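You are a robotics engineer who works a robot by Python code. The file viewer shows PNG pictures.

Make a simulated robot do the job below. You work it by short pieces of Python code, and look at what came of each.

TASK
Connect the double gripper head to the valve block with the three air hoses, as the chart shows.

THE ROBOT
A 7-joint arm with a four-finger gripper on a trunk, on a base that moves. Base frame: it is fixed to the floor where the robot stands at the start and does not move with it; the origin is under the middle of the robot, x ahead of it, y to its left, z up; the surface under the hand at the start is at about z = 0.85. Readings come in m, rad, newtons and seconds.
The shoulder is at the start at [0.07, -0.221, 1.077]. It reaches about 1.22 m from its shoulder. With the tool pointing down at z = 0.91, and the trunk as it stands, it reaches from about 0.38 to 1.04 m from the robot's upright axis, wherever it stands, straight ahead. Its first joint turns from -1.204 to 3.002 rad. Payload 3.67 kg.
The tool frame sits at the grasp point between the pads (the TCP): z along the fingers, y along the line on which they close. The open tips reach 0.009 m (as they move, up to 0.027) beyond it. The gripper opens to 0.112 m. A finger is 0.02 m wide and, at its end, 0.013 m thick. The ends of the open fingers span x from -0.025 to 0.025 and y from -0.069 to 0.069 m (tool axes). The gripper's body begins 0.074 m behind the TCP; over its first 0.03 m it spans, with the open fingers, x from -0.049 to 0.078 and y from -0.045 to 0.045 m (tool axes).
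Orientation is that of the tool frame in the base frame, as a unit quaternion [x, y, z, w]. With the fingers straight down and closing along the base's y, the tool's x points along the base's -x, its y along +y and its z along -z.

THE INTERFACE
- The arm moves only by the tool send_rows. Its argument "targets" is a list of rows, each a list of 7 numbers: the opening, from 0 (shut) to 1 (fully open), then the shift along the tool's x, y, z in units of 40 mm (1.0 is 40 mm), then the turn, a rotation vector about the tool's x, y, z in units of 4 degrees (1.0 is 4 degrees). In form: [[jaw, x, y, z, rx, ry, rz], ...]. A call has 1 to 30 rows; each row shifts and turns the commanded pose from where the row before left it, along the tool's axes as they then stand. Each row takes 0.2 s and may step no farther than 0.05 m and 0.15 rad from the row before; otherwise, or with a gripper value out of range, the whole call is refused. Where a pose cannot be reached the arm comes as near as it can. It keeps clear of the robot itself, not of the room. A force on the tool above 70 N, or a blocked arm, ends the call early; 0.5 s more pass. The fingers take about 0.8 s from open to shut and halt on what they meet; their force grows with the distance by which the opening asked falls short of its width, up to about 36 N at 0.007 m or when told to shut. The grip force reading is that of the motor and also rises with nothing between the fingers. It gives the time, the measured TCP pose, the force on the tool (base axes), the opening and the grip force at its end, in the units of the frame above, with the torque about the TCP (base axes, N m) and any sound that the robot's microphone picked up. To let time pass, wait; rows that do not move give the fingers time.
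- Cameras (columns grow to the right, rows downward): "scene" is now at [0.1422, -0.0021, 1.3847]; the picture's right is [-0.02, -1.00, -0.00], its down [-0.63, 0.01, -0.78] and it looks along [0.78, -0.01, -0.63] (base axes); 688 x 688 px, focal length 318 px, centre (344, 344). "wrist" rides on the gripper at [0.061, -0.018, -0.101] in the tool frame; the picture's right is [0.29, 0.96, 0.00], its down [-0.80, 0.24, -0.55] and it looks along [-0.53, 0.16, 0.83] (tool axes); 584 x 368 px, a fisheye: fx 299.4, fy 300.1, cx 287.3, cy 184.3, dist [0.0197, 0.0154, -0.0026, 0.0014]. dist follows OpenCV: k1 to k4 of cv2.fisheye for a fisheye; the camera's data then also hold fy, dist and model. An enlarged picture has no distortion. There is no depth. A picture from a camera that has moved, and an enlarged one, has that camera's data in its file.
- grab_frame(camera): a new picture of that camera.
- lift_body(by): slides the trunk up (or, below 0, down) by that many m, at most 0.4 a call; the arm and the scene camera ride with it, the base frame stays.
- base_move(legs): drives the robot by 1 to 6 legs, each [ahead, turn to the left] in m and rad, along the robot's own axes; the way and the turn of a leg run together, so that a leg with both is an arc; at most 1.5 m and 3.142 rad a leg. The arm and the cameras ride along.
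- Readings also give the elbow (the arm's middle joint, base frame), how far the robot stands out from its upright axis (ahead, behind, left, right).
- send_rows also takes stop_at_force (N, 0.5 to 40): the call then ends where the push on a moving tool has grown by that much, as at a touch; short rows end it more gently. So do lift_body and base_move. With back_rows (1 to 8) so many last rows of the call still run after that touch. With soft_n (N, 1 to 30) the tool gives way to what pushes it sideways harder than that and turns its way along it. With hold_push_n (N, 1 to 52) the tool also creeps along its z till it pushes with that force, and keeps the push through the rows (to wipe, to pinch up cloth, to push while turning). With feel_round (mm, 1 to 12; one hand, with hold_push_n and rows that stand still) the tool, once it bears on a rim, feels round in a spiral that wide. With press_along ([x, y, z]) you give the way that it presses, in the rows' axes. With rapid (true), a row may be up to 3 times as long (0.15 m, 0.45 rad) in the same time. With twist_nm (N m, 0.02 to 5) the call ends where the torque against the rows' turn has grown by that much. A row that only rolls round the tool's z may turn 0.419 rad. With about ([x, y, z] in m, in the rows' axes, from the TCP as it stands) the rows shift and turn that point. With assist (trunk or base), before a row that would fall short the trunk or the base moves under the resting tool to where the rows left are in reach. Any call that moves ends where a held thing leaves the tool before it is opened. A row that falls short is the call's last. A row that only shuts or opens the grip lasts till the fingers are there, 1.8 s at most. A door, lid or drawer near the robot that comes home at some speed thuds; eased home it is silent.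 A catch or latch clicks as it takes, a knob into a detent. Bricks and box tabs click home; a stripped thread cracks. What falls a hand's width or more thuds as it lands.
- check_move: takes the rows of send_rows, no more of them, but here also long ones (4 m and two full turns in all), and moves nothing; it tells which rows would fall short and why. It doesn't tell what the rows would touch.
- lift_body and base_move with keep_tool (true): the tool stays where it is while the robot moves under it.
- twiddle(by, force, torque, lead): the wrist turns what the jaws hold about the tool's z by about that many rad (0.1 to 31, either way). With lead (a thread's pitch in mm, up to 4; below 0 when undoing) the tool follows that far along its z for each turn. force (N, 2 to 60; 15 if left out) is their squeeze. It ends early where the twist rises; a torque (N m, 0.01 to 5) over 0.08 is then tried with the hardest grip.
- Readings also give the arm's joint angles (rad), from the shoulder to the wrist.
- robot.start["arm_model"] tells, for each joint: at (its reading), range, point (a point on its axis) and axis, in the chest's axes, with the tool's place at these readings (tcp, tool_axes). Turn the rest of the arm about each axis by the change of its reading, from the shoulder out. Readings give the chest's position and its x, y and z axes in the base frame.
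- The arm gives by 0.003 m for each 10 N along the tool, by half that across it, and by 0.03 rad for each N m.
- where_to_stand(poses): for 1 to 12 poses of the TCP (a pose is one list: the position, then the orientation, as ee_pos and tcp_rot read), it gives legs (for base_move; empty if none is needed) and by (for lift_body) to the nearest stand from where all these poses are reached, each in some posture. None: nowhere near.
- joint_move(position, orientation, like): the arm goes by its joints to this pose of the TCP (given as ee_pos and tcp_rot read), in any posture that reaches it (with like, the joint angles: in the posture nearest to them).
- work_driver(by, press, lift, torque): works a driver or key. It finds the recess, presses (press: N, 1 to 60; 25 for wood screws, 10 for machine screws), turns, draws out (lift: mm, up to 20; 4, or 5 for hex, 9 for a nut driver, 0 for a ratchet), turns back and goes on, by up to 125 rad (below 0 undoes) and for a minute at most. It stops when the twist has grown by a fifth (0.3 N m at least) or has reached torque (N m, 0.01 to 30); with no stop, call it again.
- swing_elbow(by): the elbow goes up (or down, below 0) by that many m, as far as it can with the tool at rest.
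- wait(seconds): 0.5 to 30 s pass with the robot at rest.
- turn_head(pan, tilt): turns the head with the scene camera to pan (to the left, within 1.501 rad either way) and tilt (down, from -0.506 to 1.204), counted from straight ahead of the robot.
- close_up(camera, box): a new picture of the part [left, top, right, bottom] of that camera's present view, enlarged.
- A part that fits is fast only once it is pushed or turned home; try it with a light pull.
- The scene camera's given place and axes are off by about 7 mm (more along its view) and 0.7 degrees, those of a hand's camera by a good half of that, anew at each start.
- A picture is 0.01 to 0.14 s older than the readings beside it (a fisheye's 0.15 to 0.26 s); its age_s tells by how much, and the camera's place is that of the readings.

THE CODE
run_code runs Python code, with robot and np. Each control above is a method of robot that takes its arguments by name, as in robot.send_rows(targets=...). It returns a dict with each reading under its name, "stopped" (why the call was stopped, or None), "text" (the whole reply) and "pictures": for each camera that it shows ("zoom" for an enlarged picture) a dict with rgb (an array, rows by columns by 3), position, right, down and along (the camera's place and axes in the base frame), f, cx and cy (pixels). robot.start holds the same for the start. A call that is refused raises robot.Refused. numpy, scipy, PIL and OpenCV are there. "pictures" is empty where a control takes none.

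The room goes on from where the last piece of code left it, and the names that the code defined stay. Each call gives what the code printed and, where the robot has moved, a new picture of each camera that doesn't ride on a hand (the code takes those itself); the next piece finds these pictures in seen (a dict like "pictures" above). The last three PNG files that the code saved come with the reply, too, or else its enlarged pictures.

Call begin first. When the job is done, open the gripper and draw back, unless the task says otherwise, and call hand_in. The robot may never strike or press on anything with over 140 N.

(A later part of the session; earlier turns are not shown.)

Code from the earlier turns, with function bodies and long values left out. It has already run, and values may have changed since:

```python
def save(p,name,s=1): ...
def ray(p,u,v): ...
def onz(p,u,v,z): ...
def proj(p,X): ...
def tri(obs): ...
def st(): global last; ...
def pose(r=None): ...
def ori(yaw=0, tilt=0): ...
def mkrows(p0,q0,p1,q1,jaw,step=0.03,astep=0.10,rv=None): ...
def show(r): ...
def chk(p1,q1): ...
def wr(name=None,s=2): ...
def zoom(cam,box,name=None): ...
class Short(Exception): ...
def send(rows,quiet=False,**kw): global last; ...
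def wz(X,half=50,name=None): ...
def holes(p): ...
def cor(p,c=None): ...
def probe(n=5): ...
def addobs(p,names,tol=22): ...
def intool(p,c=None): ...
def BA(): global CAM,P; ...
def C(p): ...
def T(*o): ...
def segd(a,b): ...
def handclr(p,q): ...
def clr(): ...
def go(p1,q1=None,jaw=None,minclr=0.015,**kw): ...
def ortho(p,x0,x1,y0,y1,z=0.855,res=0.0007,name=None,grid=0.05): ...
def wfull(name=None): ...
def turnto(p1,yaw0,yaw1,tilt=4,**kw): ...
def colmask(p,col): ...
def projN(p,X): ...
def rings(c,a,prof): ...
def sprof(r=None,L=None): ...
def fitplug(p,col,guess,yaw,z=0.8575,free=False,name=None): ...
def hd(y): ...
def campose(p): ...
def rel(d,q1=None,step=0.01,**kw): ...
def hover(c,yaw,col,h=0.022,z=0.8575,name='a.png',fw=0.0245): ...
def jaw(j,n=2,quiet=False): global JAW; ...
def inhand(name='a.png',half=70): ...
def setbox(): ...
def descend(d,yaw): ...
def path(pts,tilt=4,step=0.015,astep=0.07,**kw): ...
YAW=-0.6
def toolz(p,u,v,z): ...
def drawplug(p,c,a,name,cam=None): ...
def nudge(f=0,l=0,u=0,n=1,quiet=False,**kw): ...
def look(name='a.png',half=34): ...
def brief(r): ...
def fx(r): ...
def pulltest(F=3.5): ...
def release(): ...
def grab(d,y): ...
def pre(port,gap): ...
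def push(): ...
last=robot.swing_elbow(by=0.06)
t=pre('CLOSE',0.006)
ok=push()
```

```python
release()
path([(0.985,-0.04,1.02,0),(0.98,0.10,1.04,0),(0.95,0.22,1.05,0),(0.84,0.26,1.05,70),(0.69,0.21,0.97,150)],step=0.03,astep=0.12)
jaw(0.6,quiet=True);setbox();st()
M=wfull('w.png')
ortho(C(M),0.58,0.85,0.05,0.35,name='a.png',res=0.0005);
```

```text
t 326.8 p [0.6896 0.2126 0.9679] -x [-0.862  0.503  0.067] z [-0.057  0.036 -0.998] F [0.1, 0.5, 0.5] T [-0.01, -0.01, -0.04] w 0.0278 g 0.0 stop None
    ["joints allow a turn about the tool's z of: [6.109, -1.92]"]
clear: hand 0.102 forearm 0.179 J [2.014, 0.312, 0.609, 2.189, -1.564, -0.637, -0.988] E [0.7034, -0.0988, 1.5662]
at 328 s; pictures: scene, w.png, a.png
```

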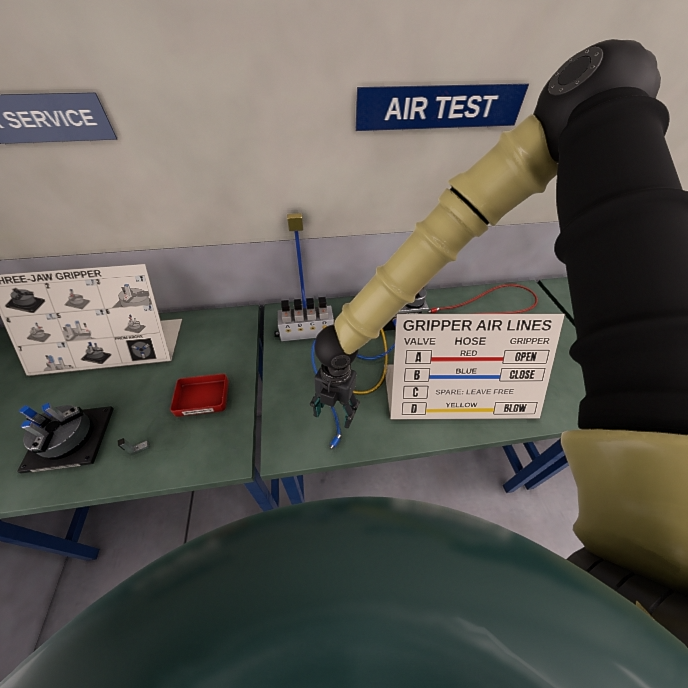

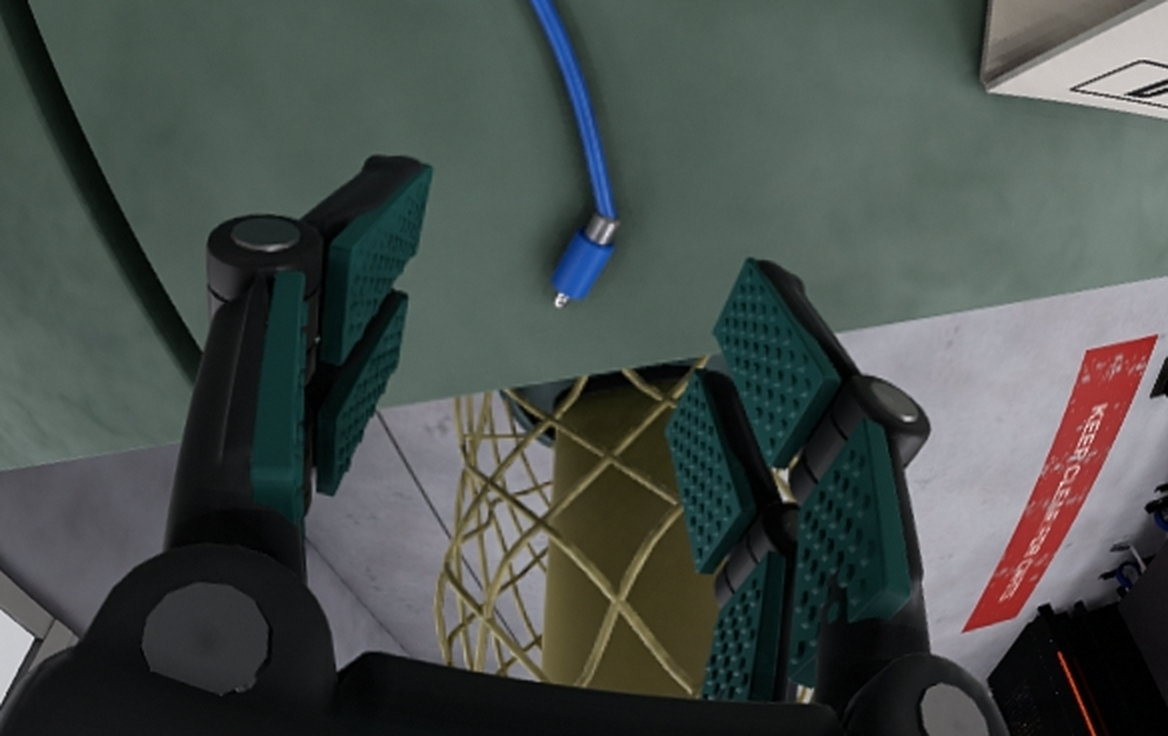

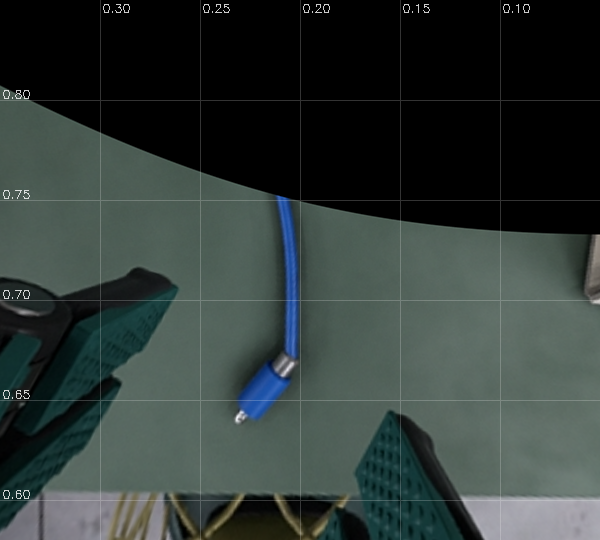

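```python
p=wz([0.654,0.219,0.8575],55);B2,B2y=fitplug(p,'b',[0.654,0.219],142)
jaw(0.23,quiet=True);setbox()
d,y2,c2=hover(B2,B2y,'b',fw=-0.0135,name='b.png');clr()
descend(d,y2);jaw(0,3,quiet=True);print(last['gripper_width'])
rel([0,0,0.012],quiet=True)
cn=np.array([0.648,0.225,0.8575]);t=cn+hd(175)*0.0135
go([t[0],t[1],0.892],ori(175,4),step=0.005,astep=0.06,quiet=True)
go([t[0],t[1],0.880],step=0.004,stop_at_force=3,quiet=True)
jaw(0.25,3,quiet=True)
rel([0,0,0.025],quiet=True)
d,y2,c2=hover(cn,175,'b');clr();wr('w.png');
```

```text
plug centre [0.6568 0.2178 0.8575] yaw 139.9 [] rms px 1.23
plug centre [0.6569 0.2167 0.8575] yaw 139.7 [] rms px 1.20
needed shift [ 0.0022 -0.0009 -0.021 ] yaw 139.73609899229993
clear: hand 0.115 forearm 0.175 J [1.874, 0.257, 0.595, 2.204, -1.85, -0.625, -0.539] E [0.7327, -0.0681, 1.4998]
t 333.3 p [0.6476 0.223  0.8787] -x [-0.764  0.642  0.07 ] z [-0.054  0.045 -0.998] F [-0.5, -0.2, 0.8] T [-0.02, -0.01, 0.02] w 0.025 g 0.1 stop stopped in row 5: the force on the tool changed by as much as was asked; the commanded pose now lies on the row's line, as far along as the tool got
    ["joints allow a turn about the tool's z of: [3.84, -3.665]", "stopped in row 5: the force on the tool changed by as much as was asked; the commanded pose now lies on the row's line, as far along as the tool got"]
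0.0148
t 339.6 p [0.6338 0.2261 0.8807] -x [-0.994  0.092  0.066] z [-0.066  0.007 -0.998] F [-0.4, 0.3, 1.1] T [0.0, 0.0, 0.0] w 0.0148 g 35.9 stop stopped in row 4: the force on the tool changed by as much as was asked; the commanded pose now lies on the row's line, as far along as the tool got
    ["joints allow a turn about the tool's z of: [4.363, -3.142]", "stopped in row 4: the force on the tool changed by as much as was asked; the commanded pose now lies on the row's line, as far along as the tool got"]
plug centre [0.6459 0.2133 0.8575] yaw 171.5 [] rms px 2.87
needed shift [-0.0026 -0.0133 -0.021 ] yaw 171.54571312679283
clear: hand 0.118 forearm 0.176 J [1.967, 0.115, 0.483, 2.143, -1.667, -0.476, -1.25] E [0.7302, 0.0003, 1.5478]
at 343 s; pictures: scene, b.png, a.png, w.png
```

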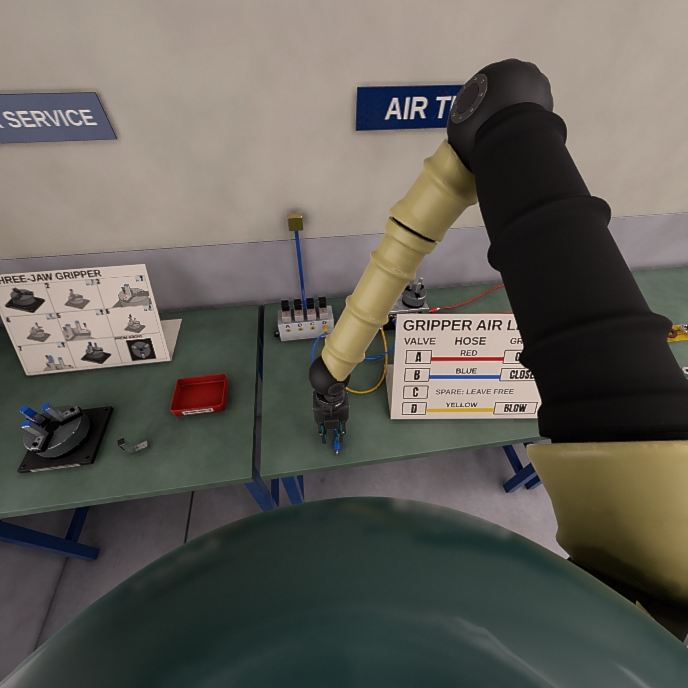

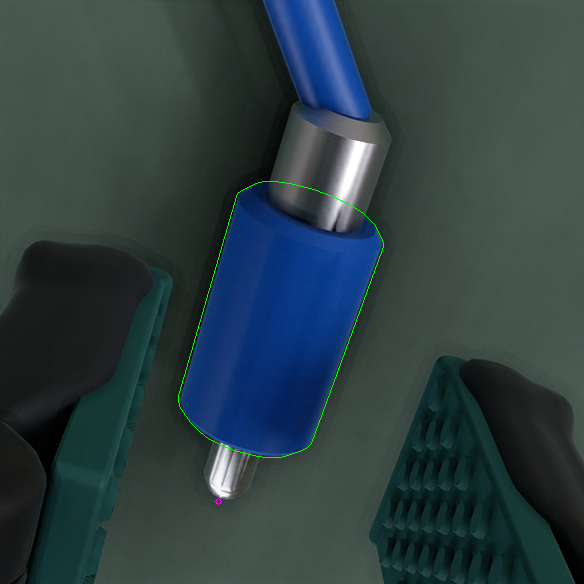

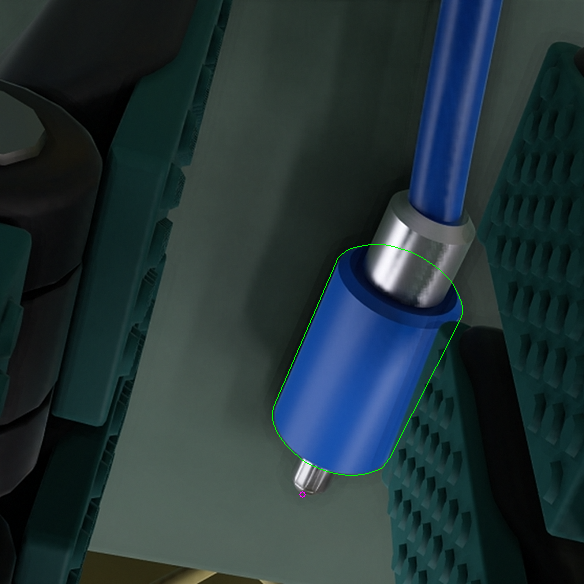

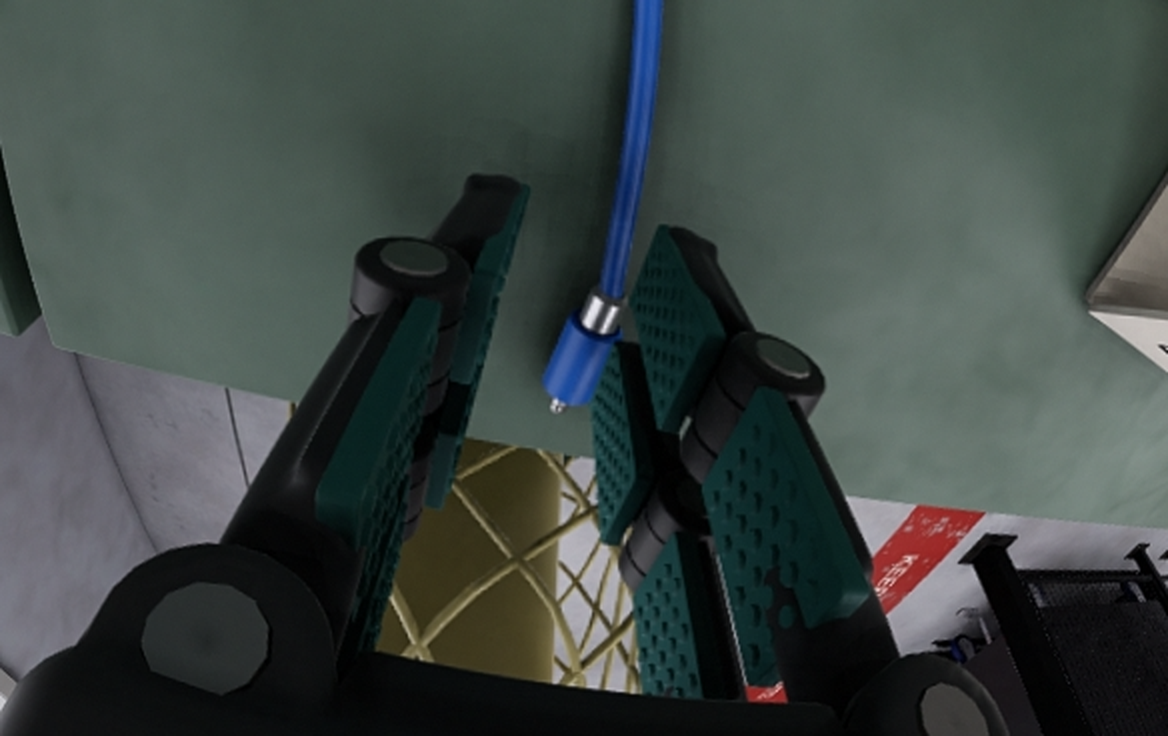

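```python
d,y2,c2=hover(c2,y2,'b',name=None)
ZP=grab(d,y2);I1=inhand('a.png')
path([(0.67,0.32,0.97,150),(0.67,0.50,1.04,120)],step=0.012)
zoom('scene',[215,270,415,470],'b.png');
path([(0.80,0.52,1.05,85),(0.92,0.42,1.0,40),(0.965,0.30,0.95,YAW)],step=0.012)
zoom('scene',[255,290,425,460],'c.png');
```

```text
plug centre [0.646  0.213  0.8575] yaw 171.5 [] rms px 3.70
needed shift [-0.0004 -0.0002 -0.0243] yaw 171.50573209193394
t 346.7 p [0.6698 0.2093 0.8794] -x [-0.987  0.147  0.068] z [-0.067  0.011 -0.998] F [-0.6, 0.0, 1.0] T [0.01, -0.04, 0.01] w 0.0276 g 0.0 stop stopped in row 6: the force on the tool changed by as much as was asked; the commanded pose now lies on the row's line, as far along as the tool got
    ["joints allow a turn about the tool's z of: [4.363, -3.142]", "stopped in row 6: the force on the tool changed by as much as was asked; the commanded pose now lies on the row's line, as far along as the tool got"]
pick z 0.8799 w 0.0148
t 355.5 p [0.6696 0.4981 1.0378] -x [-0.5    0.863  0.068] z [-0.032  0.06  -0.998] F [0.1, 0.1, 0.9] T [0.01, 0.01, 0.04] w 0.015 g 35.6 stop None
    ["joints allow a turn about the tool's z of: [1.222, -2.618]"]
clear: hand 0.389 forearm 0.407 J [2.094, -0.164, 0.878, 1.927, -1.148, -0.658, -0.408] E [0.6902, 0.1537, 1.6115]
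t 364.1 p [0.9662 0.3019 0.9524] -x [ 0.998 -0.01   0.068] z [ 0.068 -0.    -0.998] F [0.2, -0.3, -0.3] T [0.07, -0.02, 0.03] w 0.015 g 35.9 stop None
    ["joints allow a turn about the tool's z of: [2.793, -4.189]"]
clear: hand 0.218 forearm 0.223 J [1.99, -0.122, 0.379, 1.494, -0.648, -0.538, 0.831] E [0.723, 0.1201, 1.557]
at 365 s; pictures: scene, a.png, b.png, c.png
```

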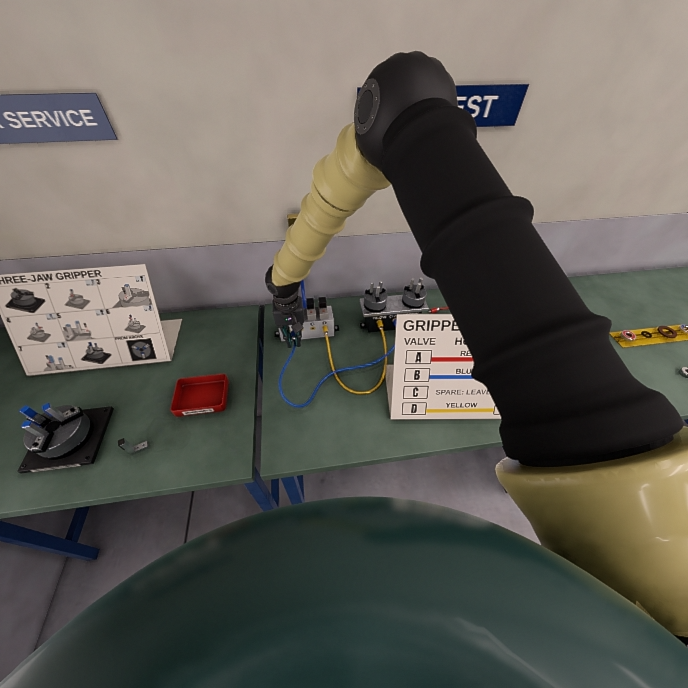

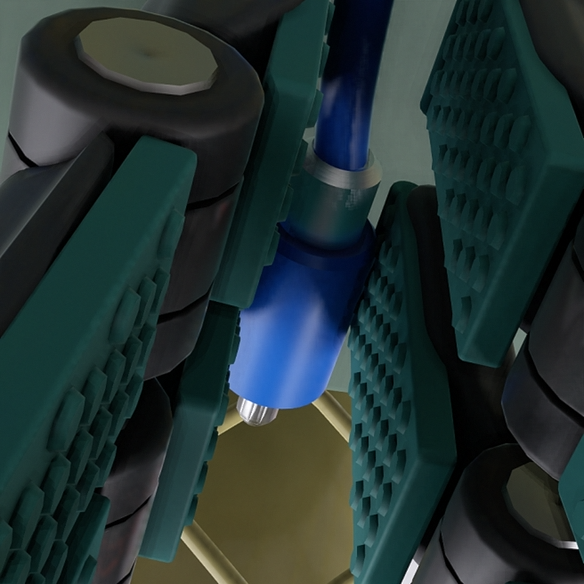

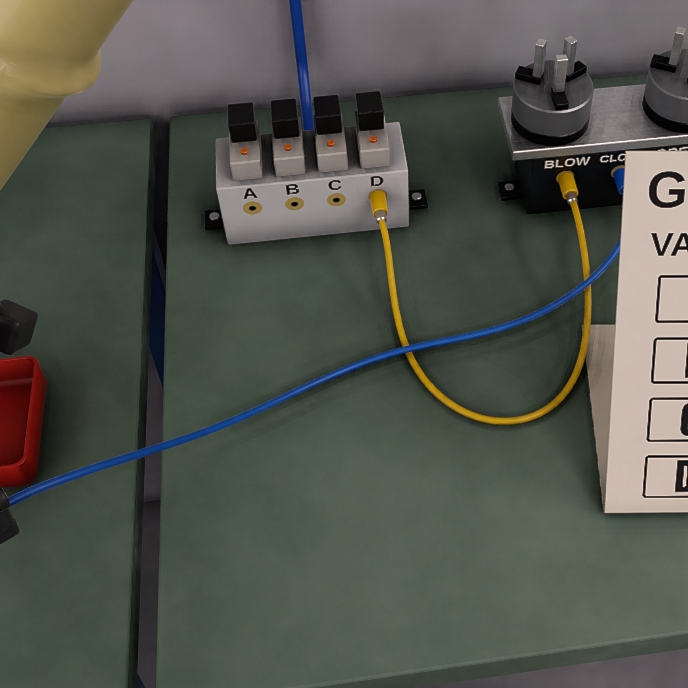

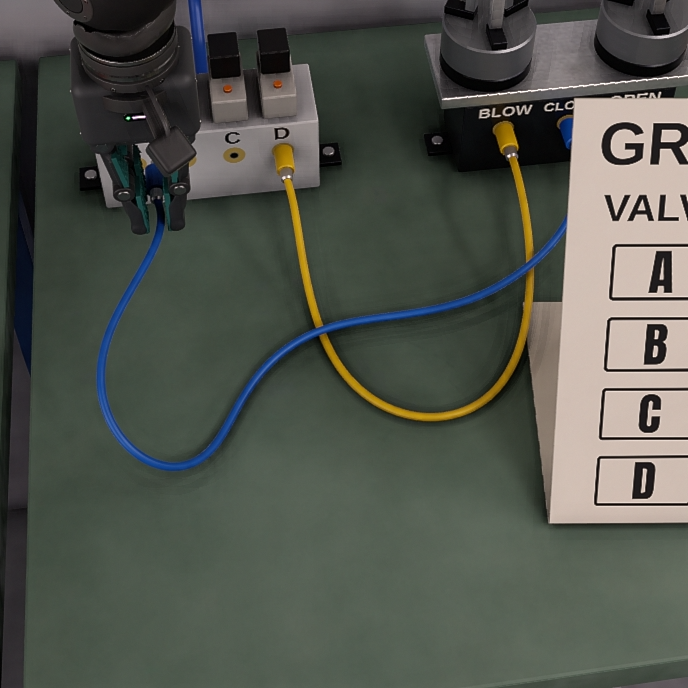

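```python
t=pre('B',0.006);t[2]=0.9222;print(t)
path([(t[0]-0.005,t[1],0.93,YAW),(t[0],t[1],t[2],YAW)],step=0.008)
st();L=look('b.png')
```

```text
[0.9857 0.2777 0.9222]
t 367.8 p [0.9846 0.2767 0.9212] -x [ 0.998 -0.008  0.07 ] z [ 0.07  -0.    -0.998] F [-0.6, -0.6, 0.2] T [0.07, 0.01, -0.01] w 0.015 g 36.2 stop None
    ["joints allow a turn about the tool's z of: [2.967, -4.014]"]
clear: hand 0.198 forearm 0.192 J [1.927, -0.096, 0.356, 1.436, -0.656, -0.532, 0.785] E [0.7363, 0.104, 1.5263]
at 368 s; pictures: scene, b.png
```

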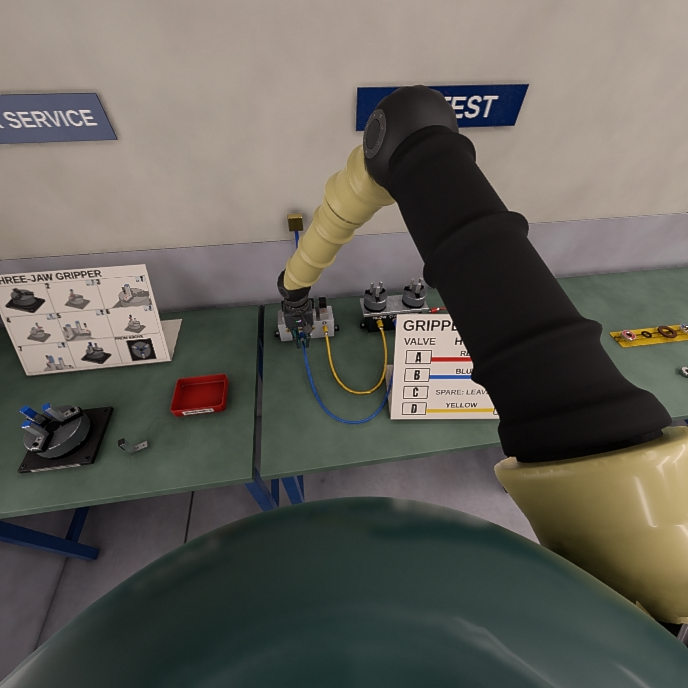

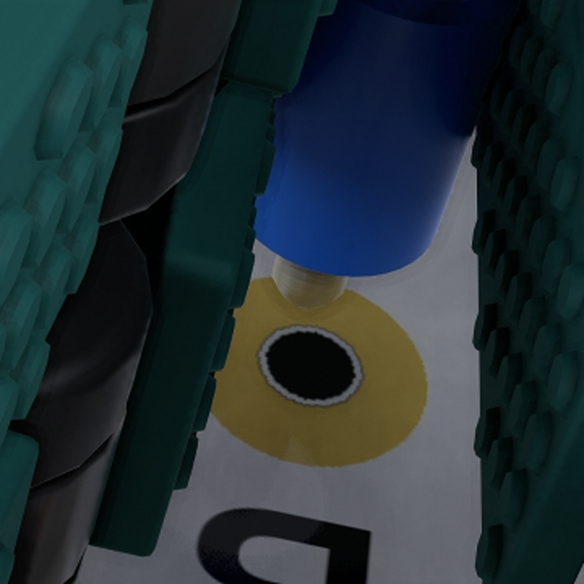

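```python
nudge(3.5,1.5,0.7,n=3,quiet=True);brief(st());L=look('a.png')
```

```text
[0.987  0.2769 0.9222] F [0.02, 0.22, 0.07] T [0.01, -0.01, -0.03] w 0.015 []
at 370 s; pictures: scene, a.png
```

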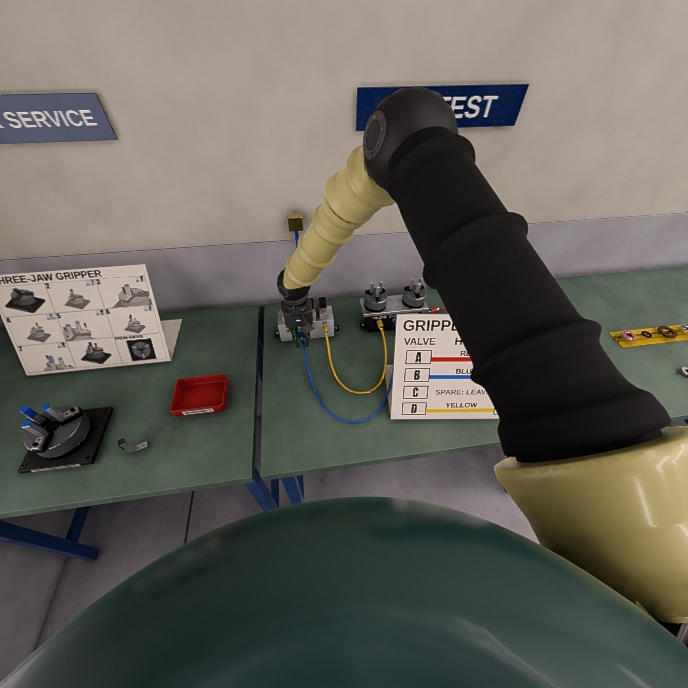

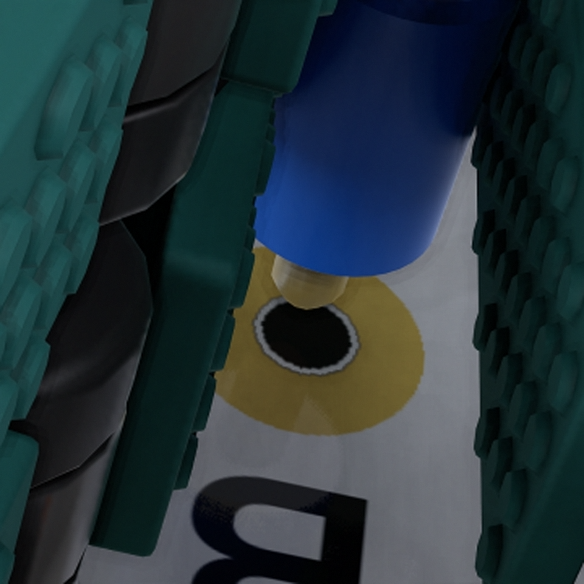

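```python
nudge(1.5,0.6,0,n=2,quiet=True)
r=nudge(6.5,0,0,n=8,stop_at_force=6,quiet=True);brief(st());L2=look('b.png')
```

```text
t 372.7 p [0.9941 0.2791 0.9217] -x [ 0.998 -0.008  0.07 ] z [ 0.07  -0.    -0.998] F [-2.3, 1.3, 0.3] T [0.0, -0.02, -0.02] w 0.015 g 35.9 stop stopped in row 8: the force on the tool changed by as much as was asked; the commanded pose now lies on the row's line, as far along as the tool got
    ["joints allow a turn about the tool's z of: [2.793, -4.014]", "stopped in row 8: the force on the tool changed by as much as was asked; the commanded pose now lies on the row's line, as far along as the tool got"]
[0.9941 0.2791 0.9217] F [-0.71, 0.26, 0.95] T [0.02, -0.03, 0.03] w 0.015 []
at 373 s; pictures: scene, b.png
```

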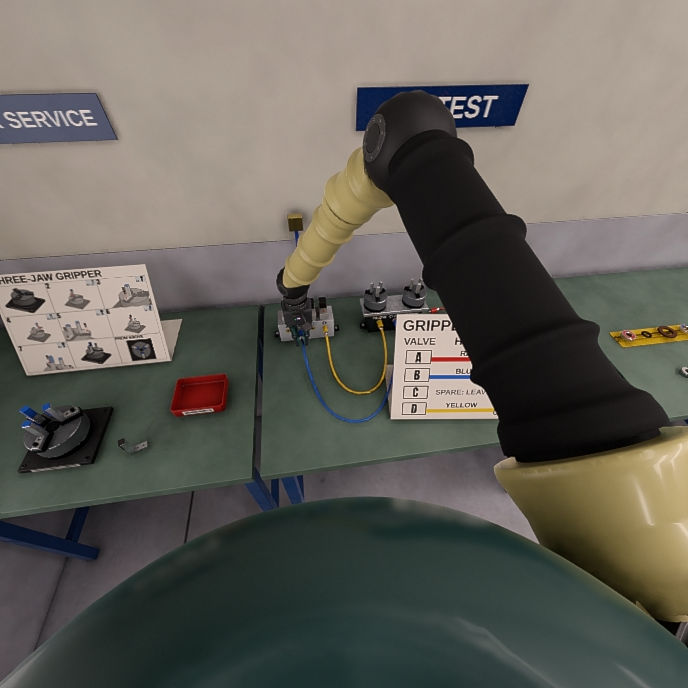

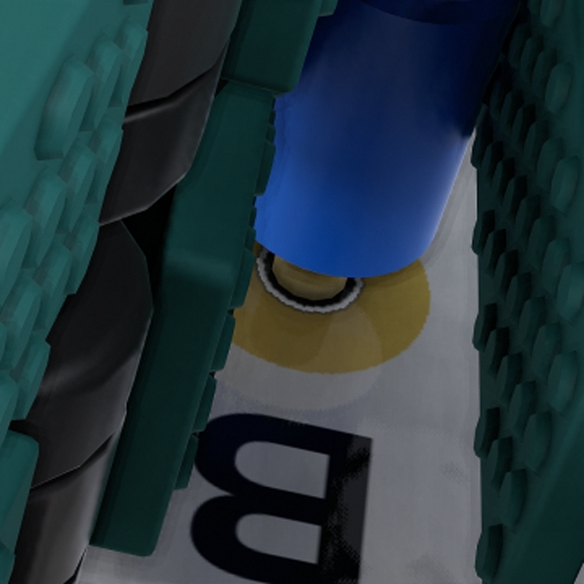

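```python
ok=push();print(ok)
if ok: pulltest()
L2=look('b.png',50)
```

```text
[0.9942 0.2791 0.9218] F [-5.0, 0.6, 1.3] T [0.01, 0.05, 0.01] w 0.015 []
[0.9955 0.2777 0.9219] F [-10.4, -1.2, 1.2] T [0.0, 0.1, 0.0] w 0.015 []
[0.996  0.2792 0.9224] F [-12.2, -2.2, 3.4] T [-0.03, 0.18, -0.06] w 0.015 []
[0.9967 0.2786 0.922 ] F [-15.6, -1.0, 2.8] T [-0.03, 0.28, -0.06] w 0.015 []
[0.9996 0.2787 0.9217] F [-10.9, -1.5, 3.4] T [-0.02, 0.16, -0.04] w 0.015 ['heard: snap']
True
[0.9997 0.2786 0.9216] F [-7.6, -0.6, 1.9] T [0.0, 0.13, -0.03] w 0.015 []
[0.9997 0.2787 0.9215] F [-5.7, -1.3, 1.6] T [-0.04, 0.04, -0.04] w 0.015 []
[0.9996 0.2786 0.9214] F [-3.3, -0.9, 0.8] T [0.02, 0.0, -0.03] w 0.015 []
[0.9996 0.2786 0.9214] F [-0.2, 0.0, 1.2] T [0.0, 0.01, -0.01] w 0.015 []
[0.9996 0.2786 0.9213] F [1.7, 0.4, 0.8] T [0.02, -0.05, 0.02] w 0.015 []
[0.9995 0.2786 0.9212] F [5.4, 0.8, 0.5] T [0.0, -0.14, 0.01] w 0.015 []
[0.9995 0.2786 0.9212] F [5.05, 0.39, 0.48] T [-0.03, -0.08, 0.0] w 0.0147 []
at 381 s; pictures: scene, b.png
```

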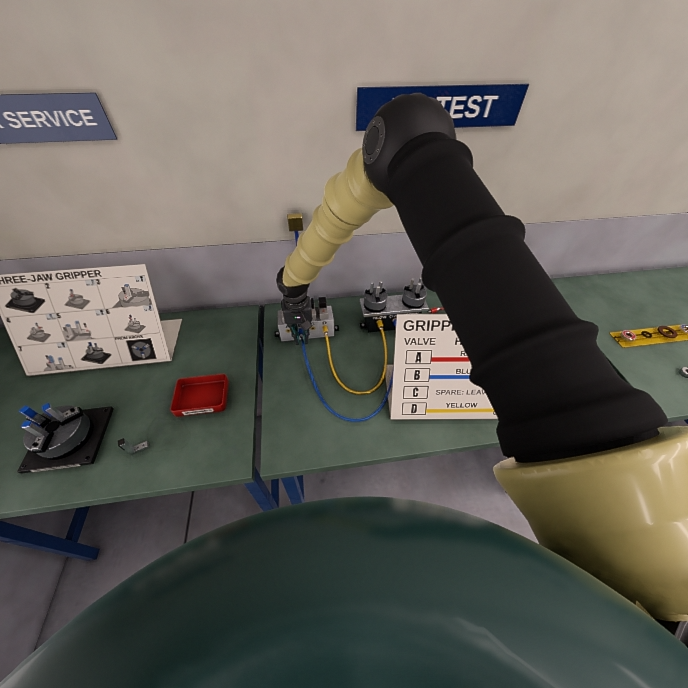

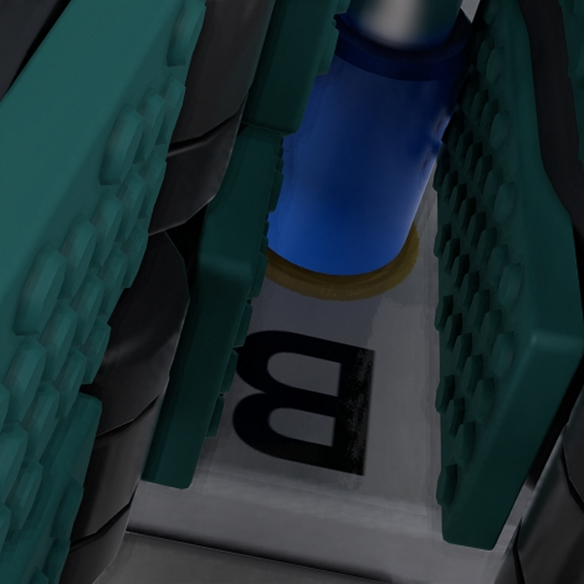

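```python
release()
go([0.96,0.25,1.10],ori(0,0),quiet=True)
go([0.98,0.10,1.22],ori(0,-15),quiet=True,jaw=1.0);setbox()
go([0.97,-0.08,1.25],ori(0,-30),quiet=True);clr()
st();M=wfull('w.png');ortho(C(M),0.7,1.28,-0.7,0.4,name='a.png',res=0.001);
go([1.02,-0.35,1.25],ori(0,-25),quiet=True);clr()
st();M2=wfull();ortho(C(M2),0.7,1.28,-0.8,0.0,name='b.png',res=0.001);
```

```text
clear: hand 0.156 forearm 0.347 J [2.206, 0.41, 0.37, 1.25, -0.513, -1.607, 0.188] E [0.6477, -0.1539, 1.6346]
clear: hand 0.219 forearm 0.337 J [2.016, 0.543, 0.295, 0.723, -0.618, -1.745, -0.236] E [0.6595, -0.2165, 1.5399]
at 394 s; pictures: scene, w.png, a.png, b.png
```

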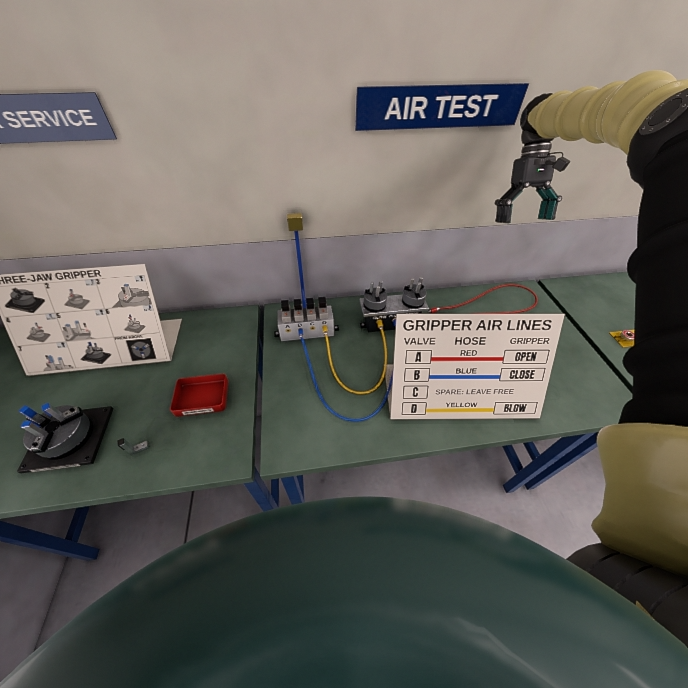

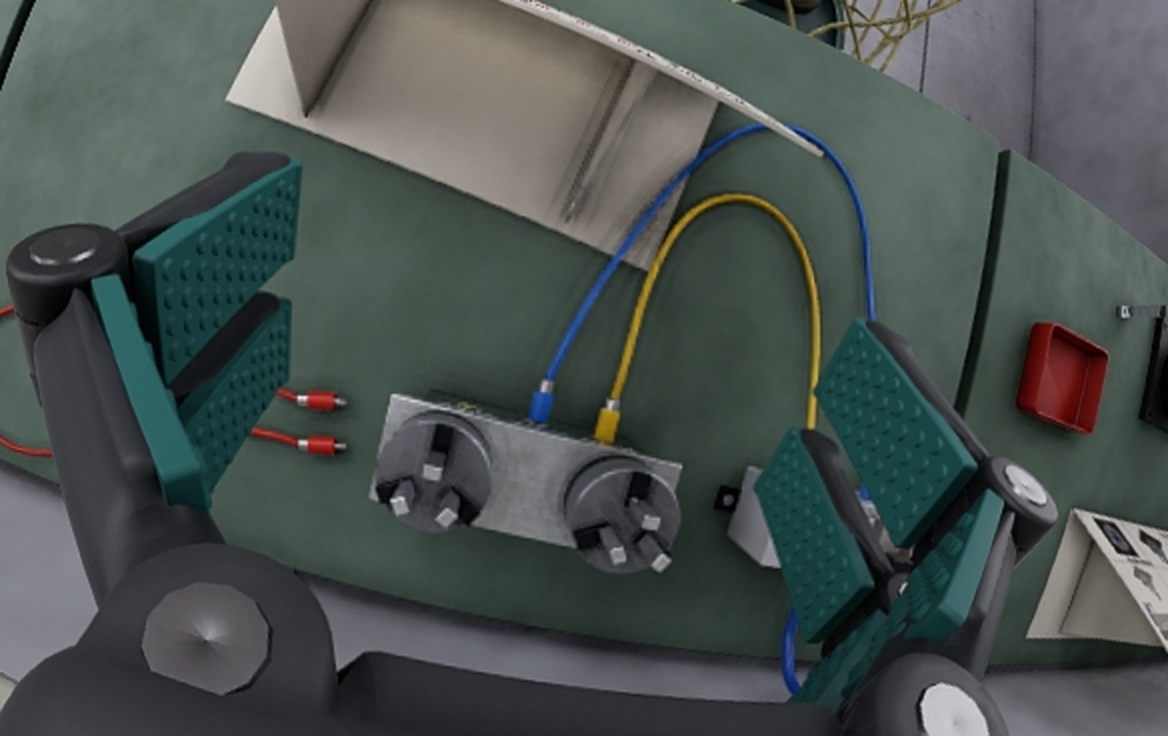

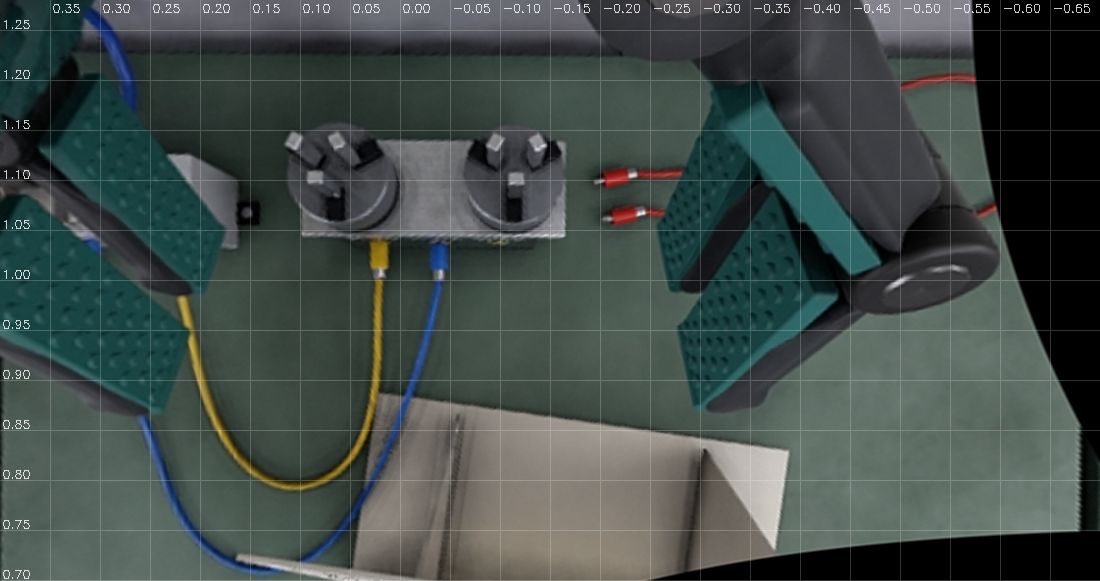

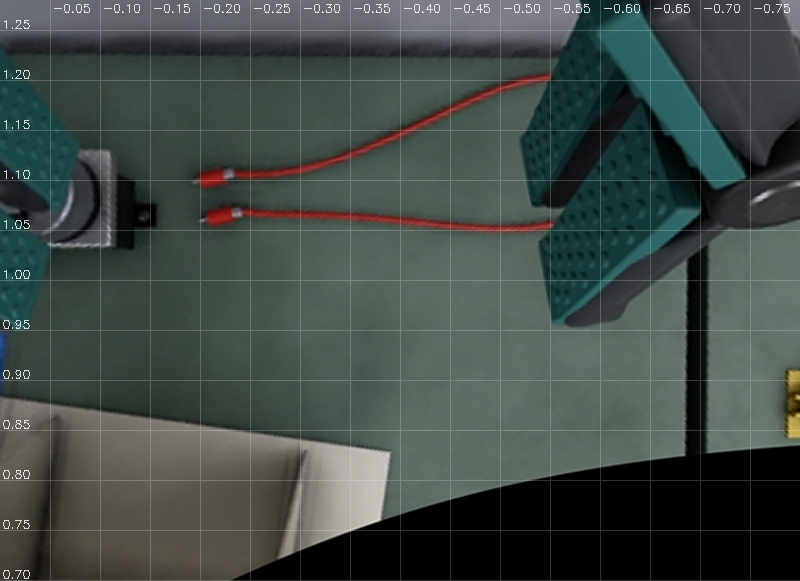

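```python
go([1.03,-0.28,1.15],ori(50,0),quiet=True,jaw=0.5);setbox()
go([1.07,-0.25,0.97],ori(101,4),quiet=True);clr()
st();p=wz([1.08,-0.218,0.8575],60)
R2,R2y=fitplug(p,'r',[1.104,-0.213],102)
R1,R1y=fitplug(p,'r',[1.065,-0.2206],102,name='b.png')
jaw(0.23,quiet=True);setbox()
d,y2,c2=hover(R1,R1y,'r');clr();wr('w.png');
```

```text
clear: hand 0.194 forearm 0.143 J [1.749, 0.689, 0.677, 1.016, -0.881, -1.04, -1.726] E [0.6497, -0.2712, 1.4214]
plug centre [ 1.0981 -0.2147  0.8575] yaw 83.2 [] rms px 26.98
plug centre [ 1.0669 -0.2219  0.8575] yaw 101.9 [] rms px 1.23
plug centre [ 1.0646 -0.2229  0.8575] yaw 101.7 [] rms px 3.14
needed shift [-0.0016  0.0033 -0.0207] yaw 101.68006783433081
clear: hand 0.196 forearm 0.093 J [1.623, 0.656, 0.712, 0.927, -0.88, -0.984, -1.763] E [0.6667, -0.2568, 1.3724]
at 403 s; pictures: scene, b.png, a.png, w.png
```

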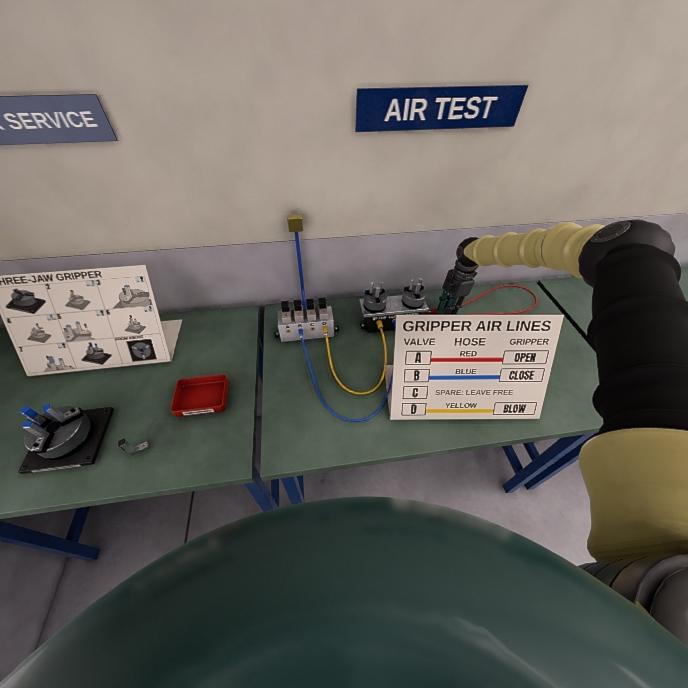

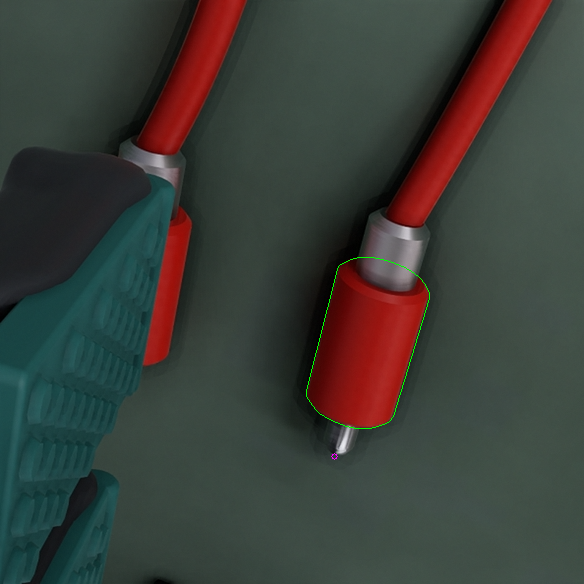

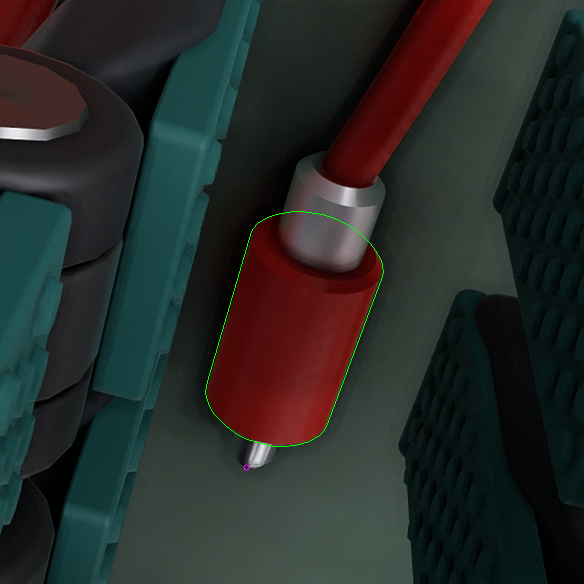

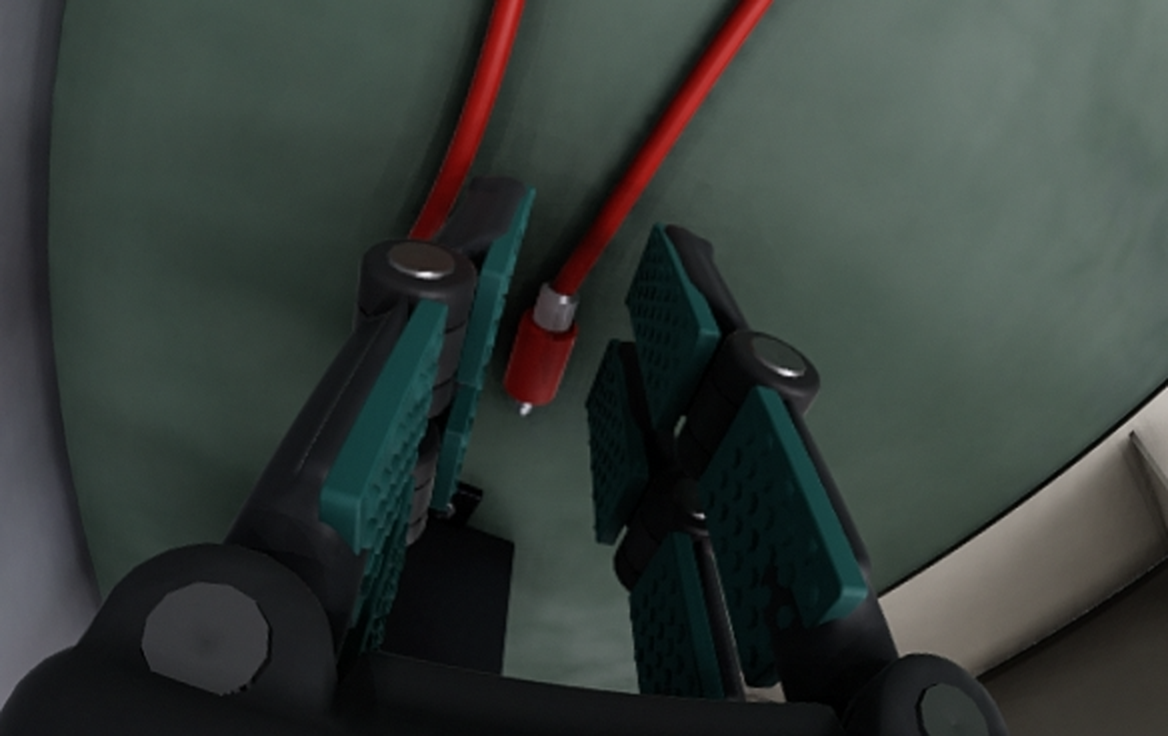

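```python
ZP=grab(d,y2);I1=inhand('a.png')
path([(1.02,-0.25,0.97,110),(0.96,-0.21,1.02,105)],step=0.012)
last=robot.swing_elbow(by=0.10);clr()
path([(0.95,-0.05,1.03,90)],step=0.012)
zoom('scene',[350,240,560,400],'b.png');
```

```text
t 405.4 p [ 1.0699 -0.2439  0.8793] -x [-0.202  0.977  0.068] z [-0.015  0.067 -0.998] F [0.6, 0.6, -1.2] T [-0.02, 0.03, -0.01] w 0.0255 g 0.0 stop stopped in row 5: the force on the tool changed by as much as was asked; the commanded pose now lies on the row's line, as far along as the tool got
    ["joints allow a turn about the tool's z of: [5.411, -1.222]", "stopped in row 5: the force on the tool changed by as much as was asked; the commanded pose now lies on the row's line, as far along as the tool got"]
pick z 0.881 w 0.015
t 411.1 p [ 0.9613 -0.2098  1.0193] -x [-0.259  0.963  0.069] z [-0.023  0.065 -0.998] F [-0.2, -0.2, -0.6] T [-0.03, -0.02, 0.0] w 0.015 g 35.7 stop None
    ["joints allow a turn about the tool's z of: [5.934, -1.571]"]
clear: hand 0.080 forearm 0.140 J [2.016, 0.831, 0.536, 1.484, -1.047, -0.948, -1.538] E [0.582, -0.3309, 1.5093]
clear: hand 0.080 forearm 0.146 J [2.143, 0.461, 0.002, 1.484, -0.307, -0.682, -1.979] E [0.6534, -0.186, 1.6001]
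t 416.2 p [ 0.947  -0.0505  1.0294] -x [-0.001  0.997  0.072] z [-0.001  0.072 -0.997] F [0.2, -0.6, 0.4] T [0.04, 0.02, -0.03] w 0.015 g 35.9 stop None
    ["joints allow a turn about the tool's z of: [5.585, -2.094]"]
clear: hand 0.050 forearm 0.124 J [2.194, 0.227, 0.014, 1.663, -0.141, -0.539, -1.63] E [0.6738, -0.074, 1.646]
at 416 s; pictures: scene, a.png, b.png
```

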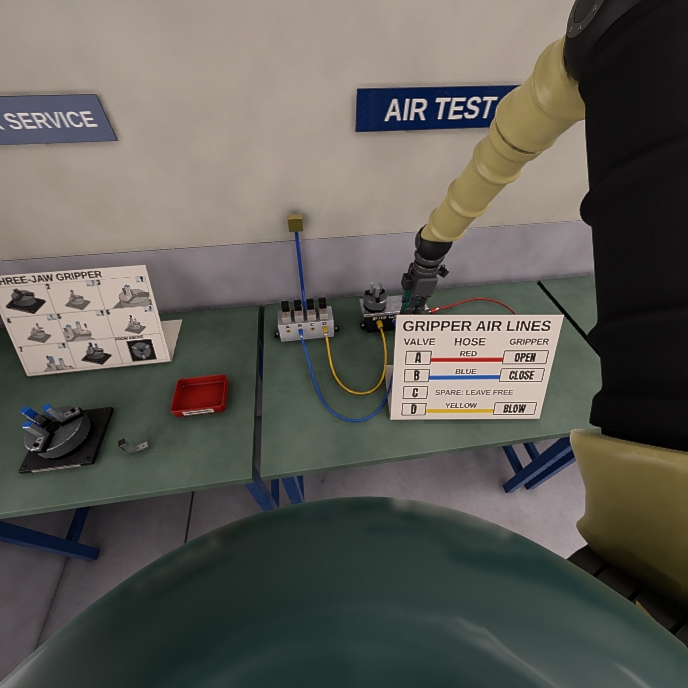

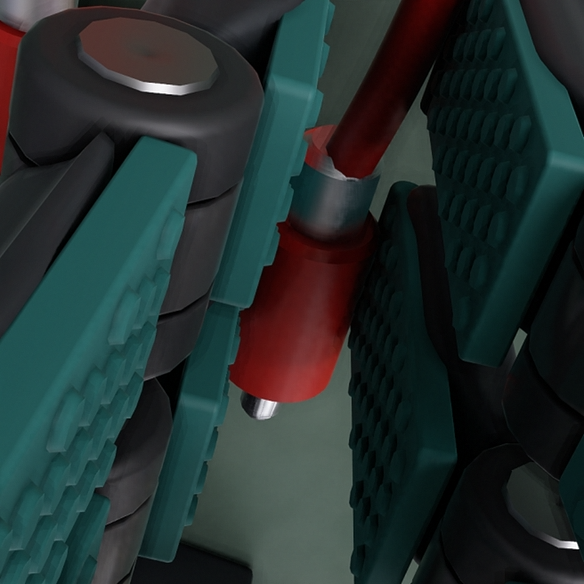

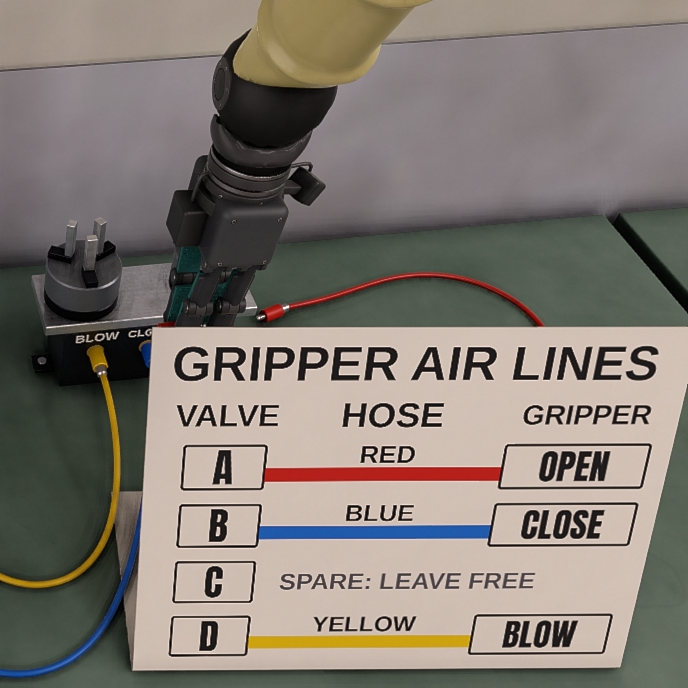

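```python
path([(0.945,0.10,1.02,88),(0.93,0.22,1.0,75)],step=0.012)
zoom('scene',[280,240,520,440],'a.png');
path([(0.93,0.31,0.98,40),(0.96,0.325,0.955,YAW)],step=0.01)
zoom('scene',[260,250,500,450],'b.png');
```

```text
t 421.6 p [0.9303 0.2194 1.0017] -x [0.255 0.965 0.067] z [ 0.018  0.065 -0.998] F [-0.5, -0.8, -0.4] T [-0.01, 0.01, -0.01] w 0.015 g 36.0 stop None
    ["joints allow a turn about the tool's z of: [1.222, -2.793]"]
clear: hand 0.108 forearm 0.166 J [2.162, -0.185, 0.14, 1.681, 0.106, -0.436, -1.182] E [0.6825, 0.1418, 1.6339]
t 427.0 p [0.9613 0.3248 0.9538] -x [ 0.997 -0.014  0.072] z [ 0.072 -0.001 -0.997] F [0.5, 0.0, -0.2] T [0.02, 0.01, 0.03] w 0.015 g 36.4 stop None
    ["joints allow a turn about the tool's z of: [2.618, -4.189]"]
clear: hand 0.240 forearm 0.257 J [2.056, -0.394, 0.113, 1.489, 0.112, -0.463, 0.314] E [0.6803, 0.2474, 1.5714]
at 427 s; pictures: scene, a.png, b.png
```

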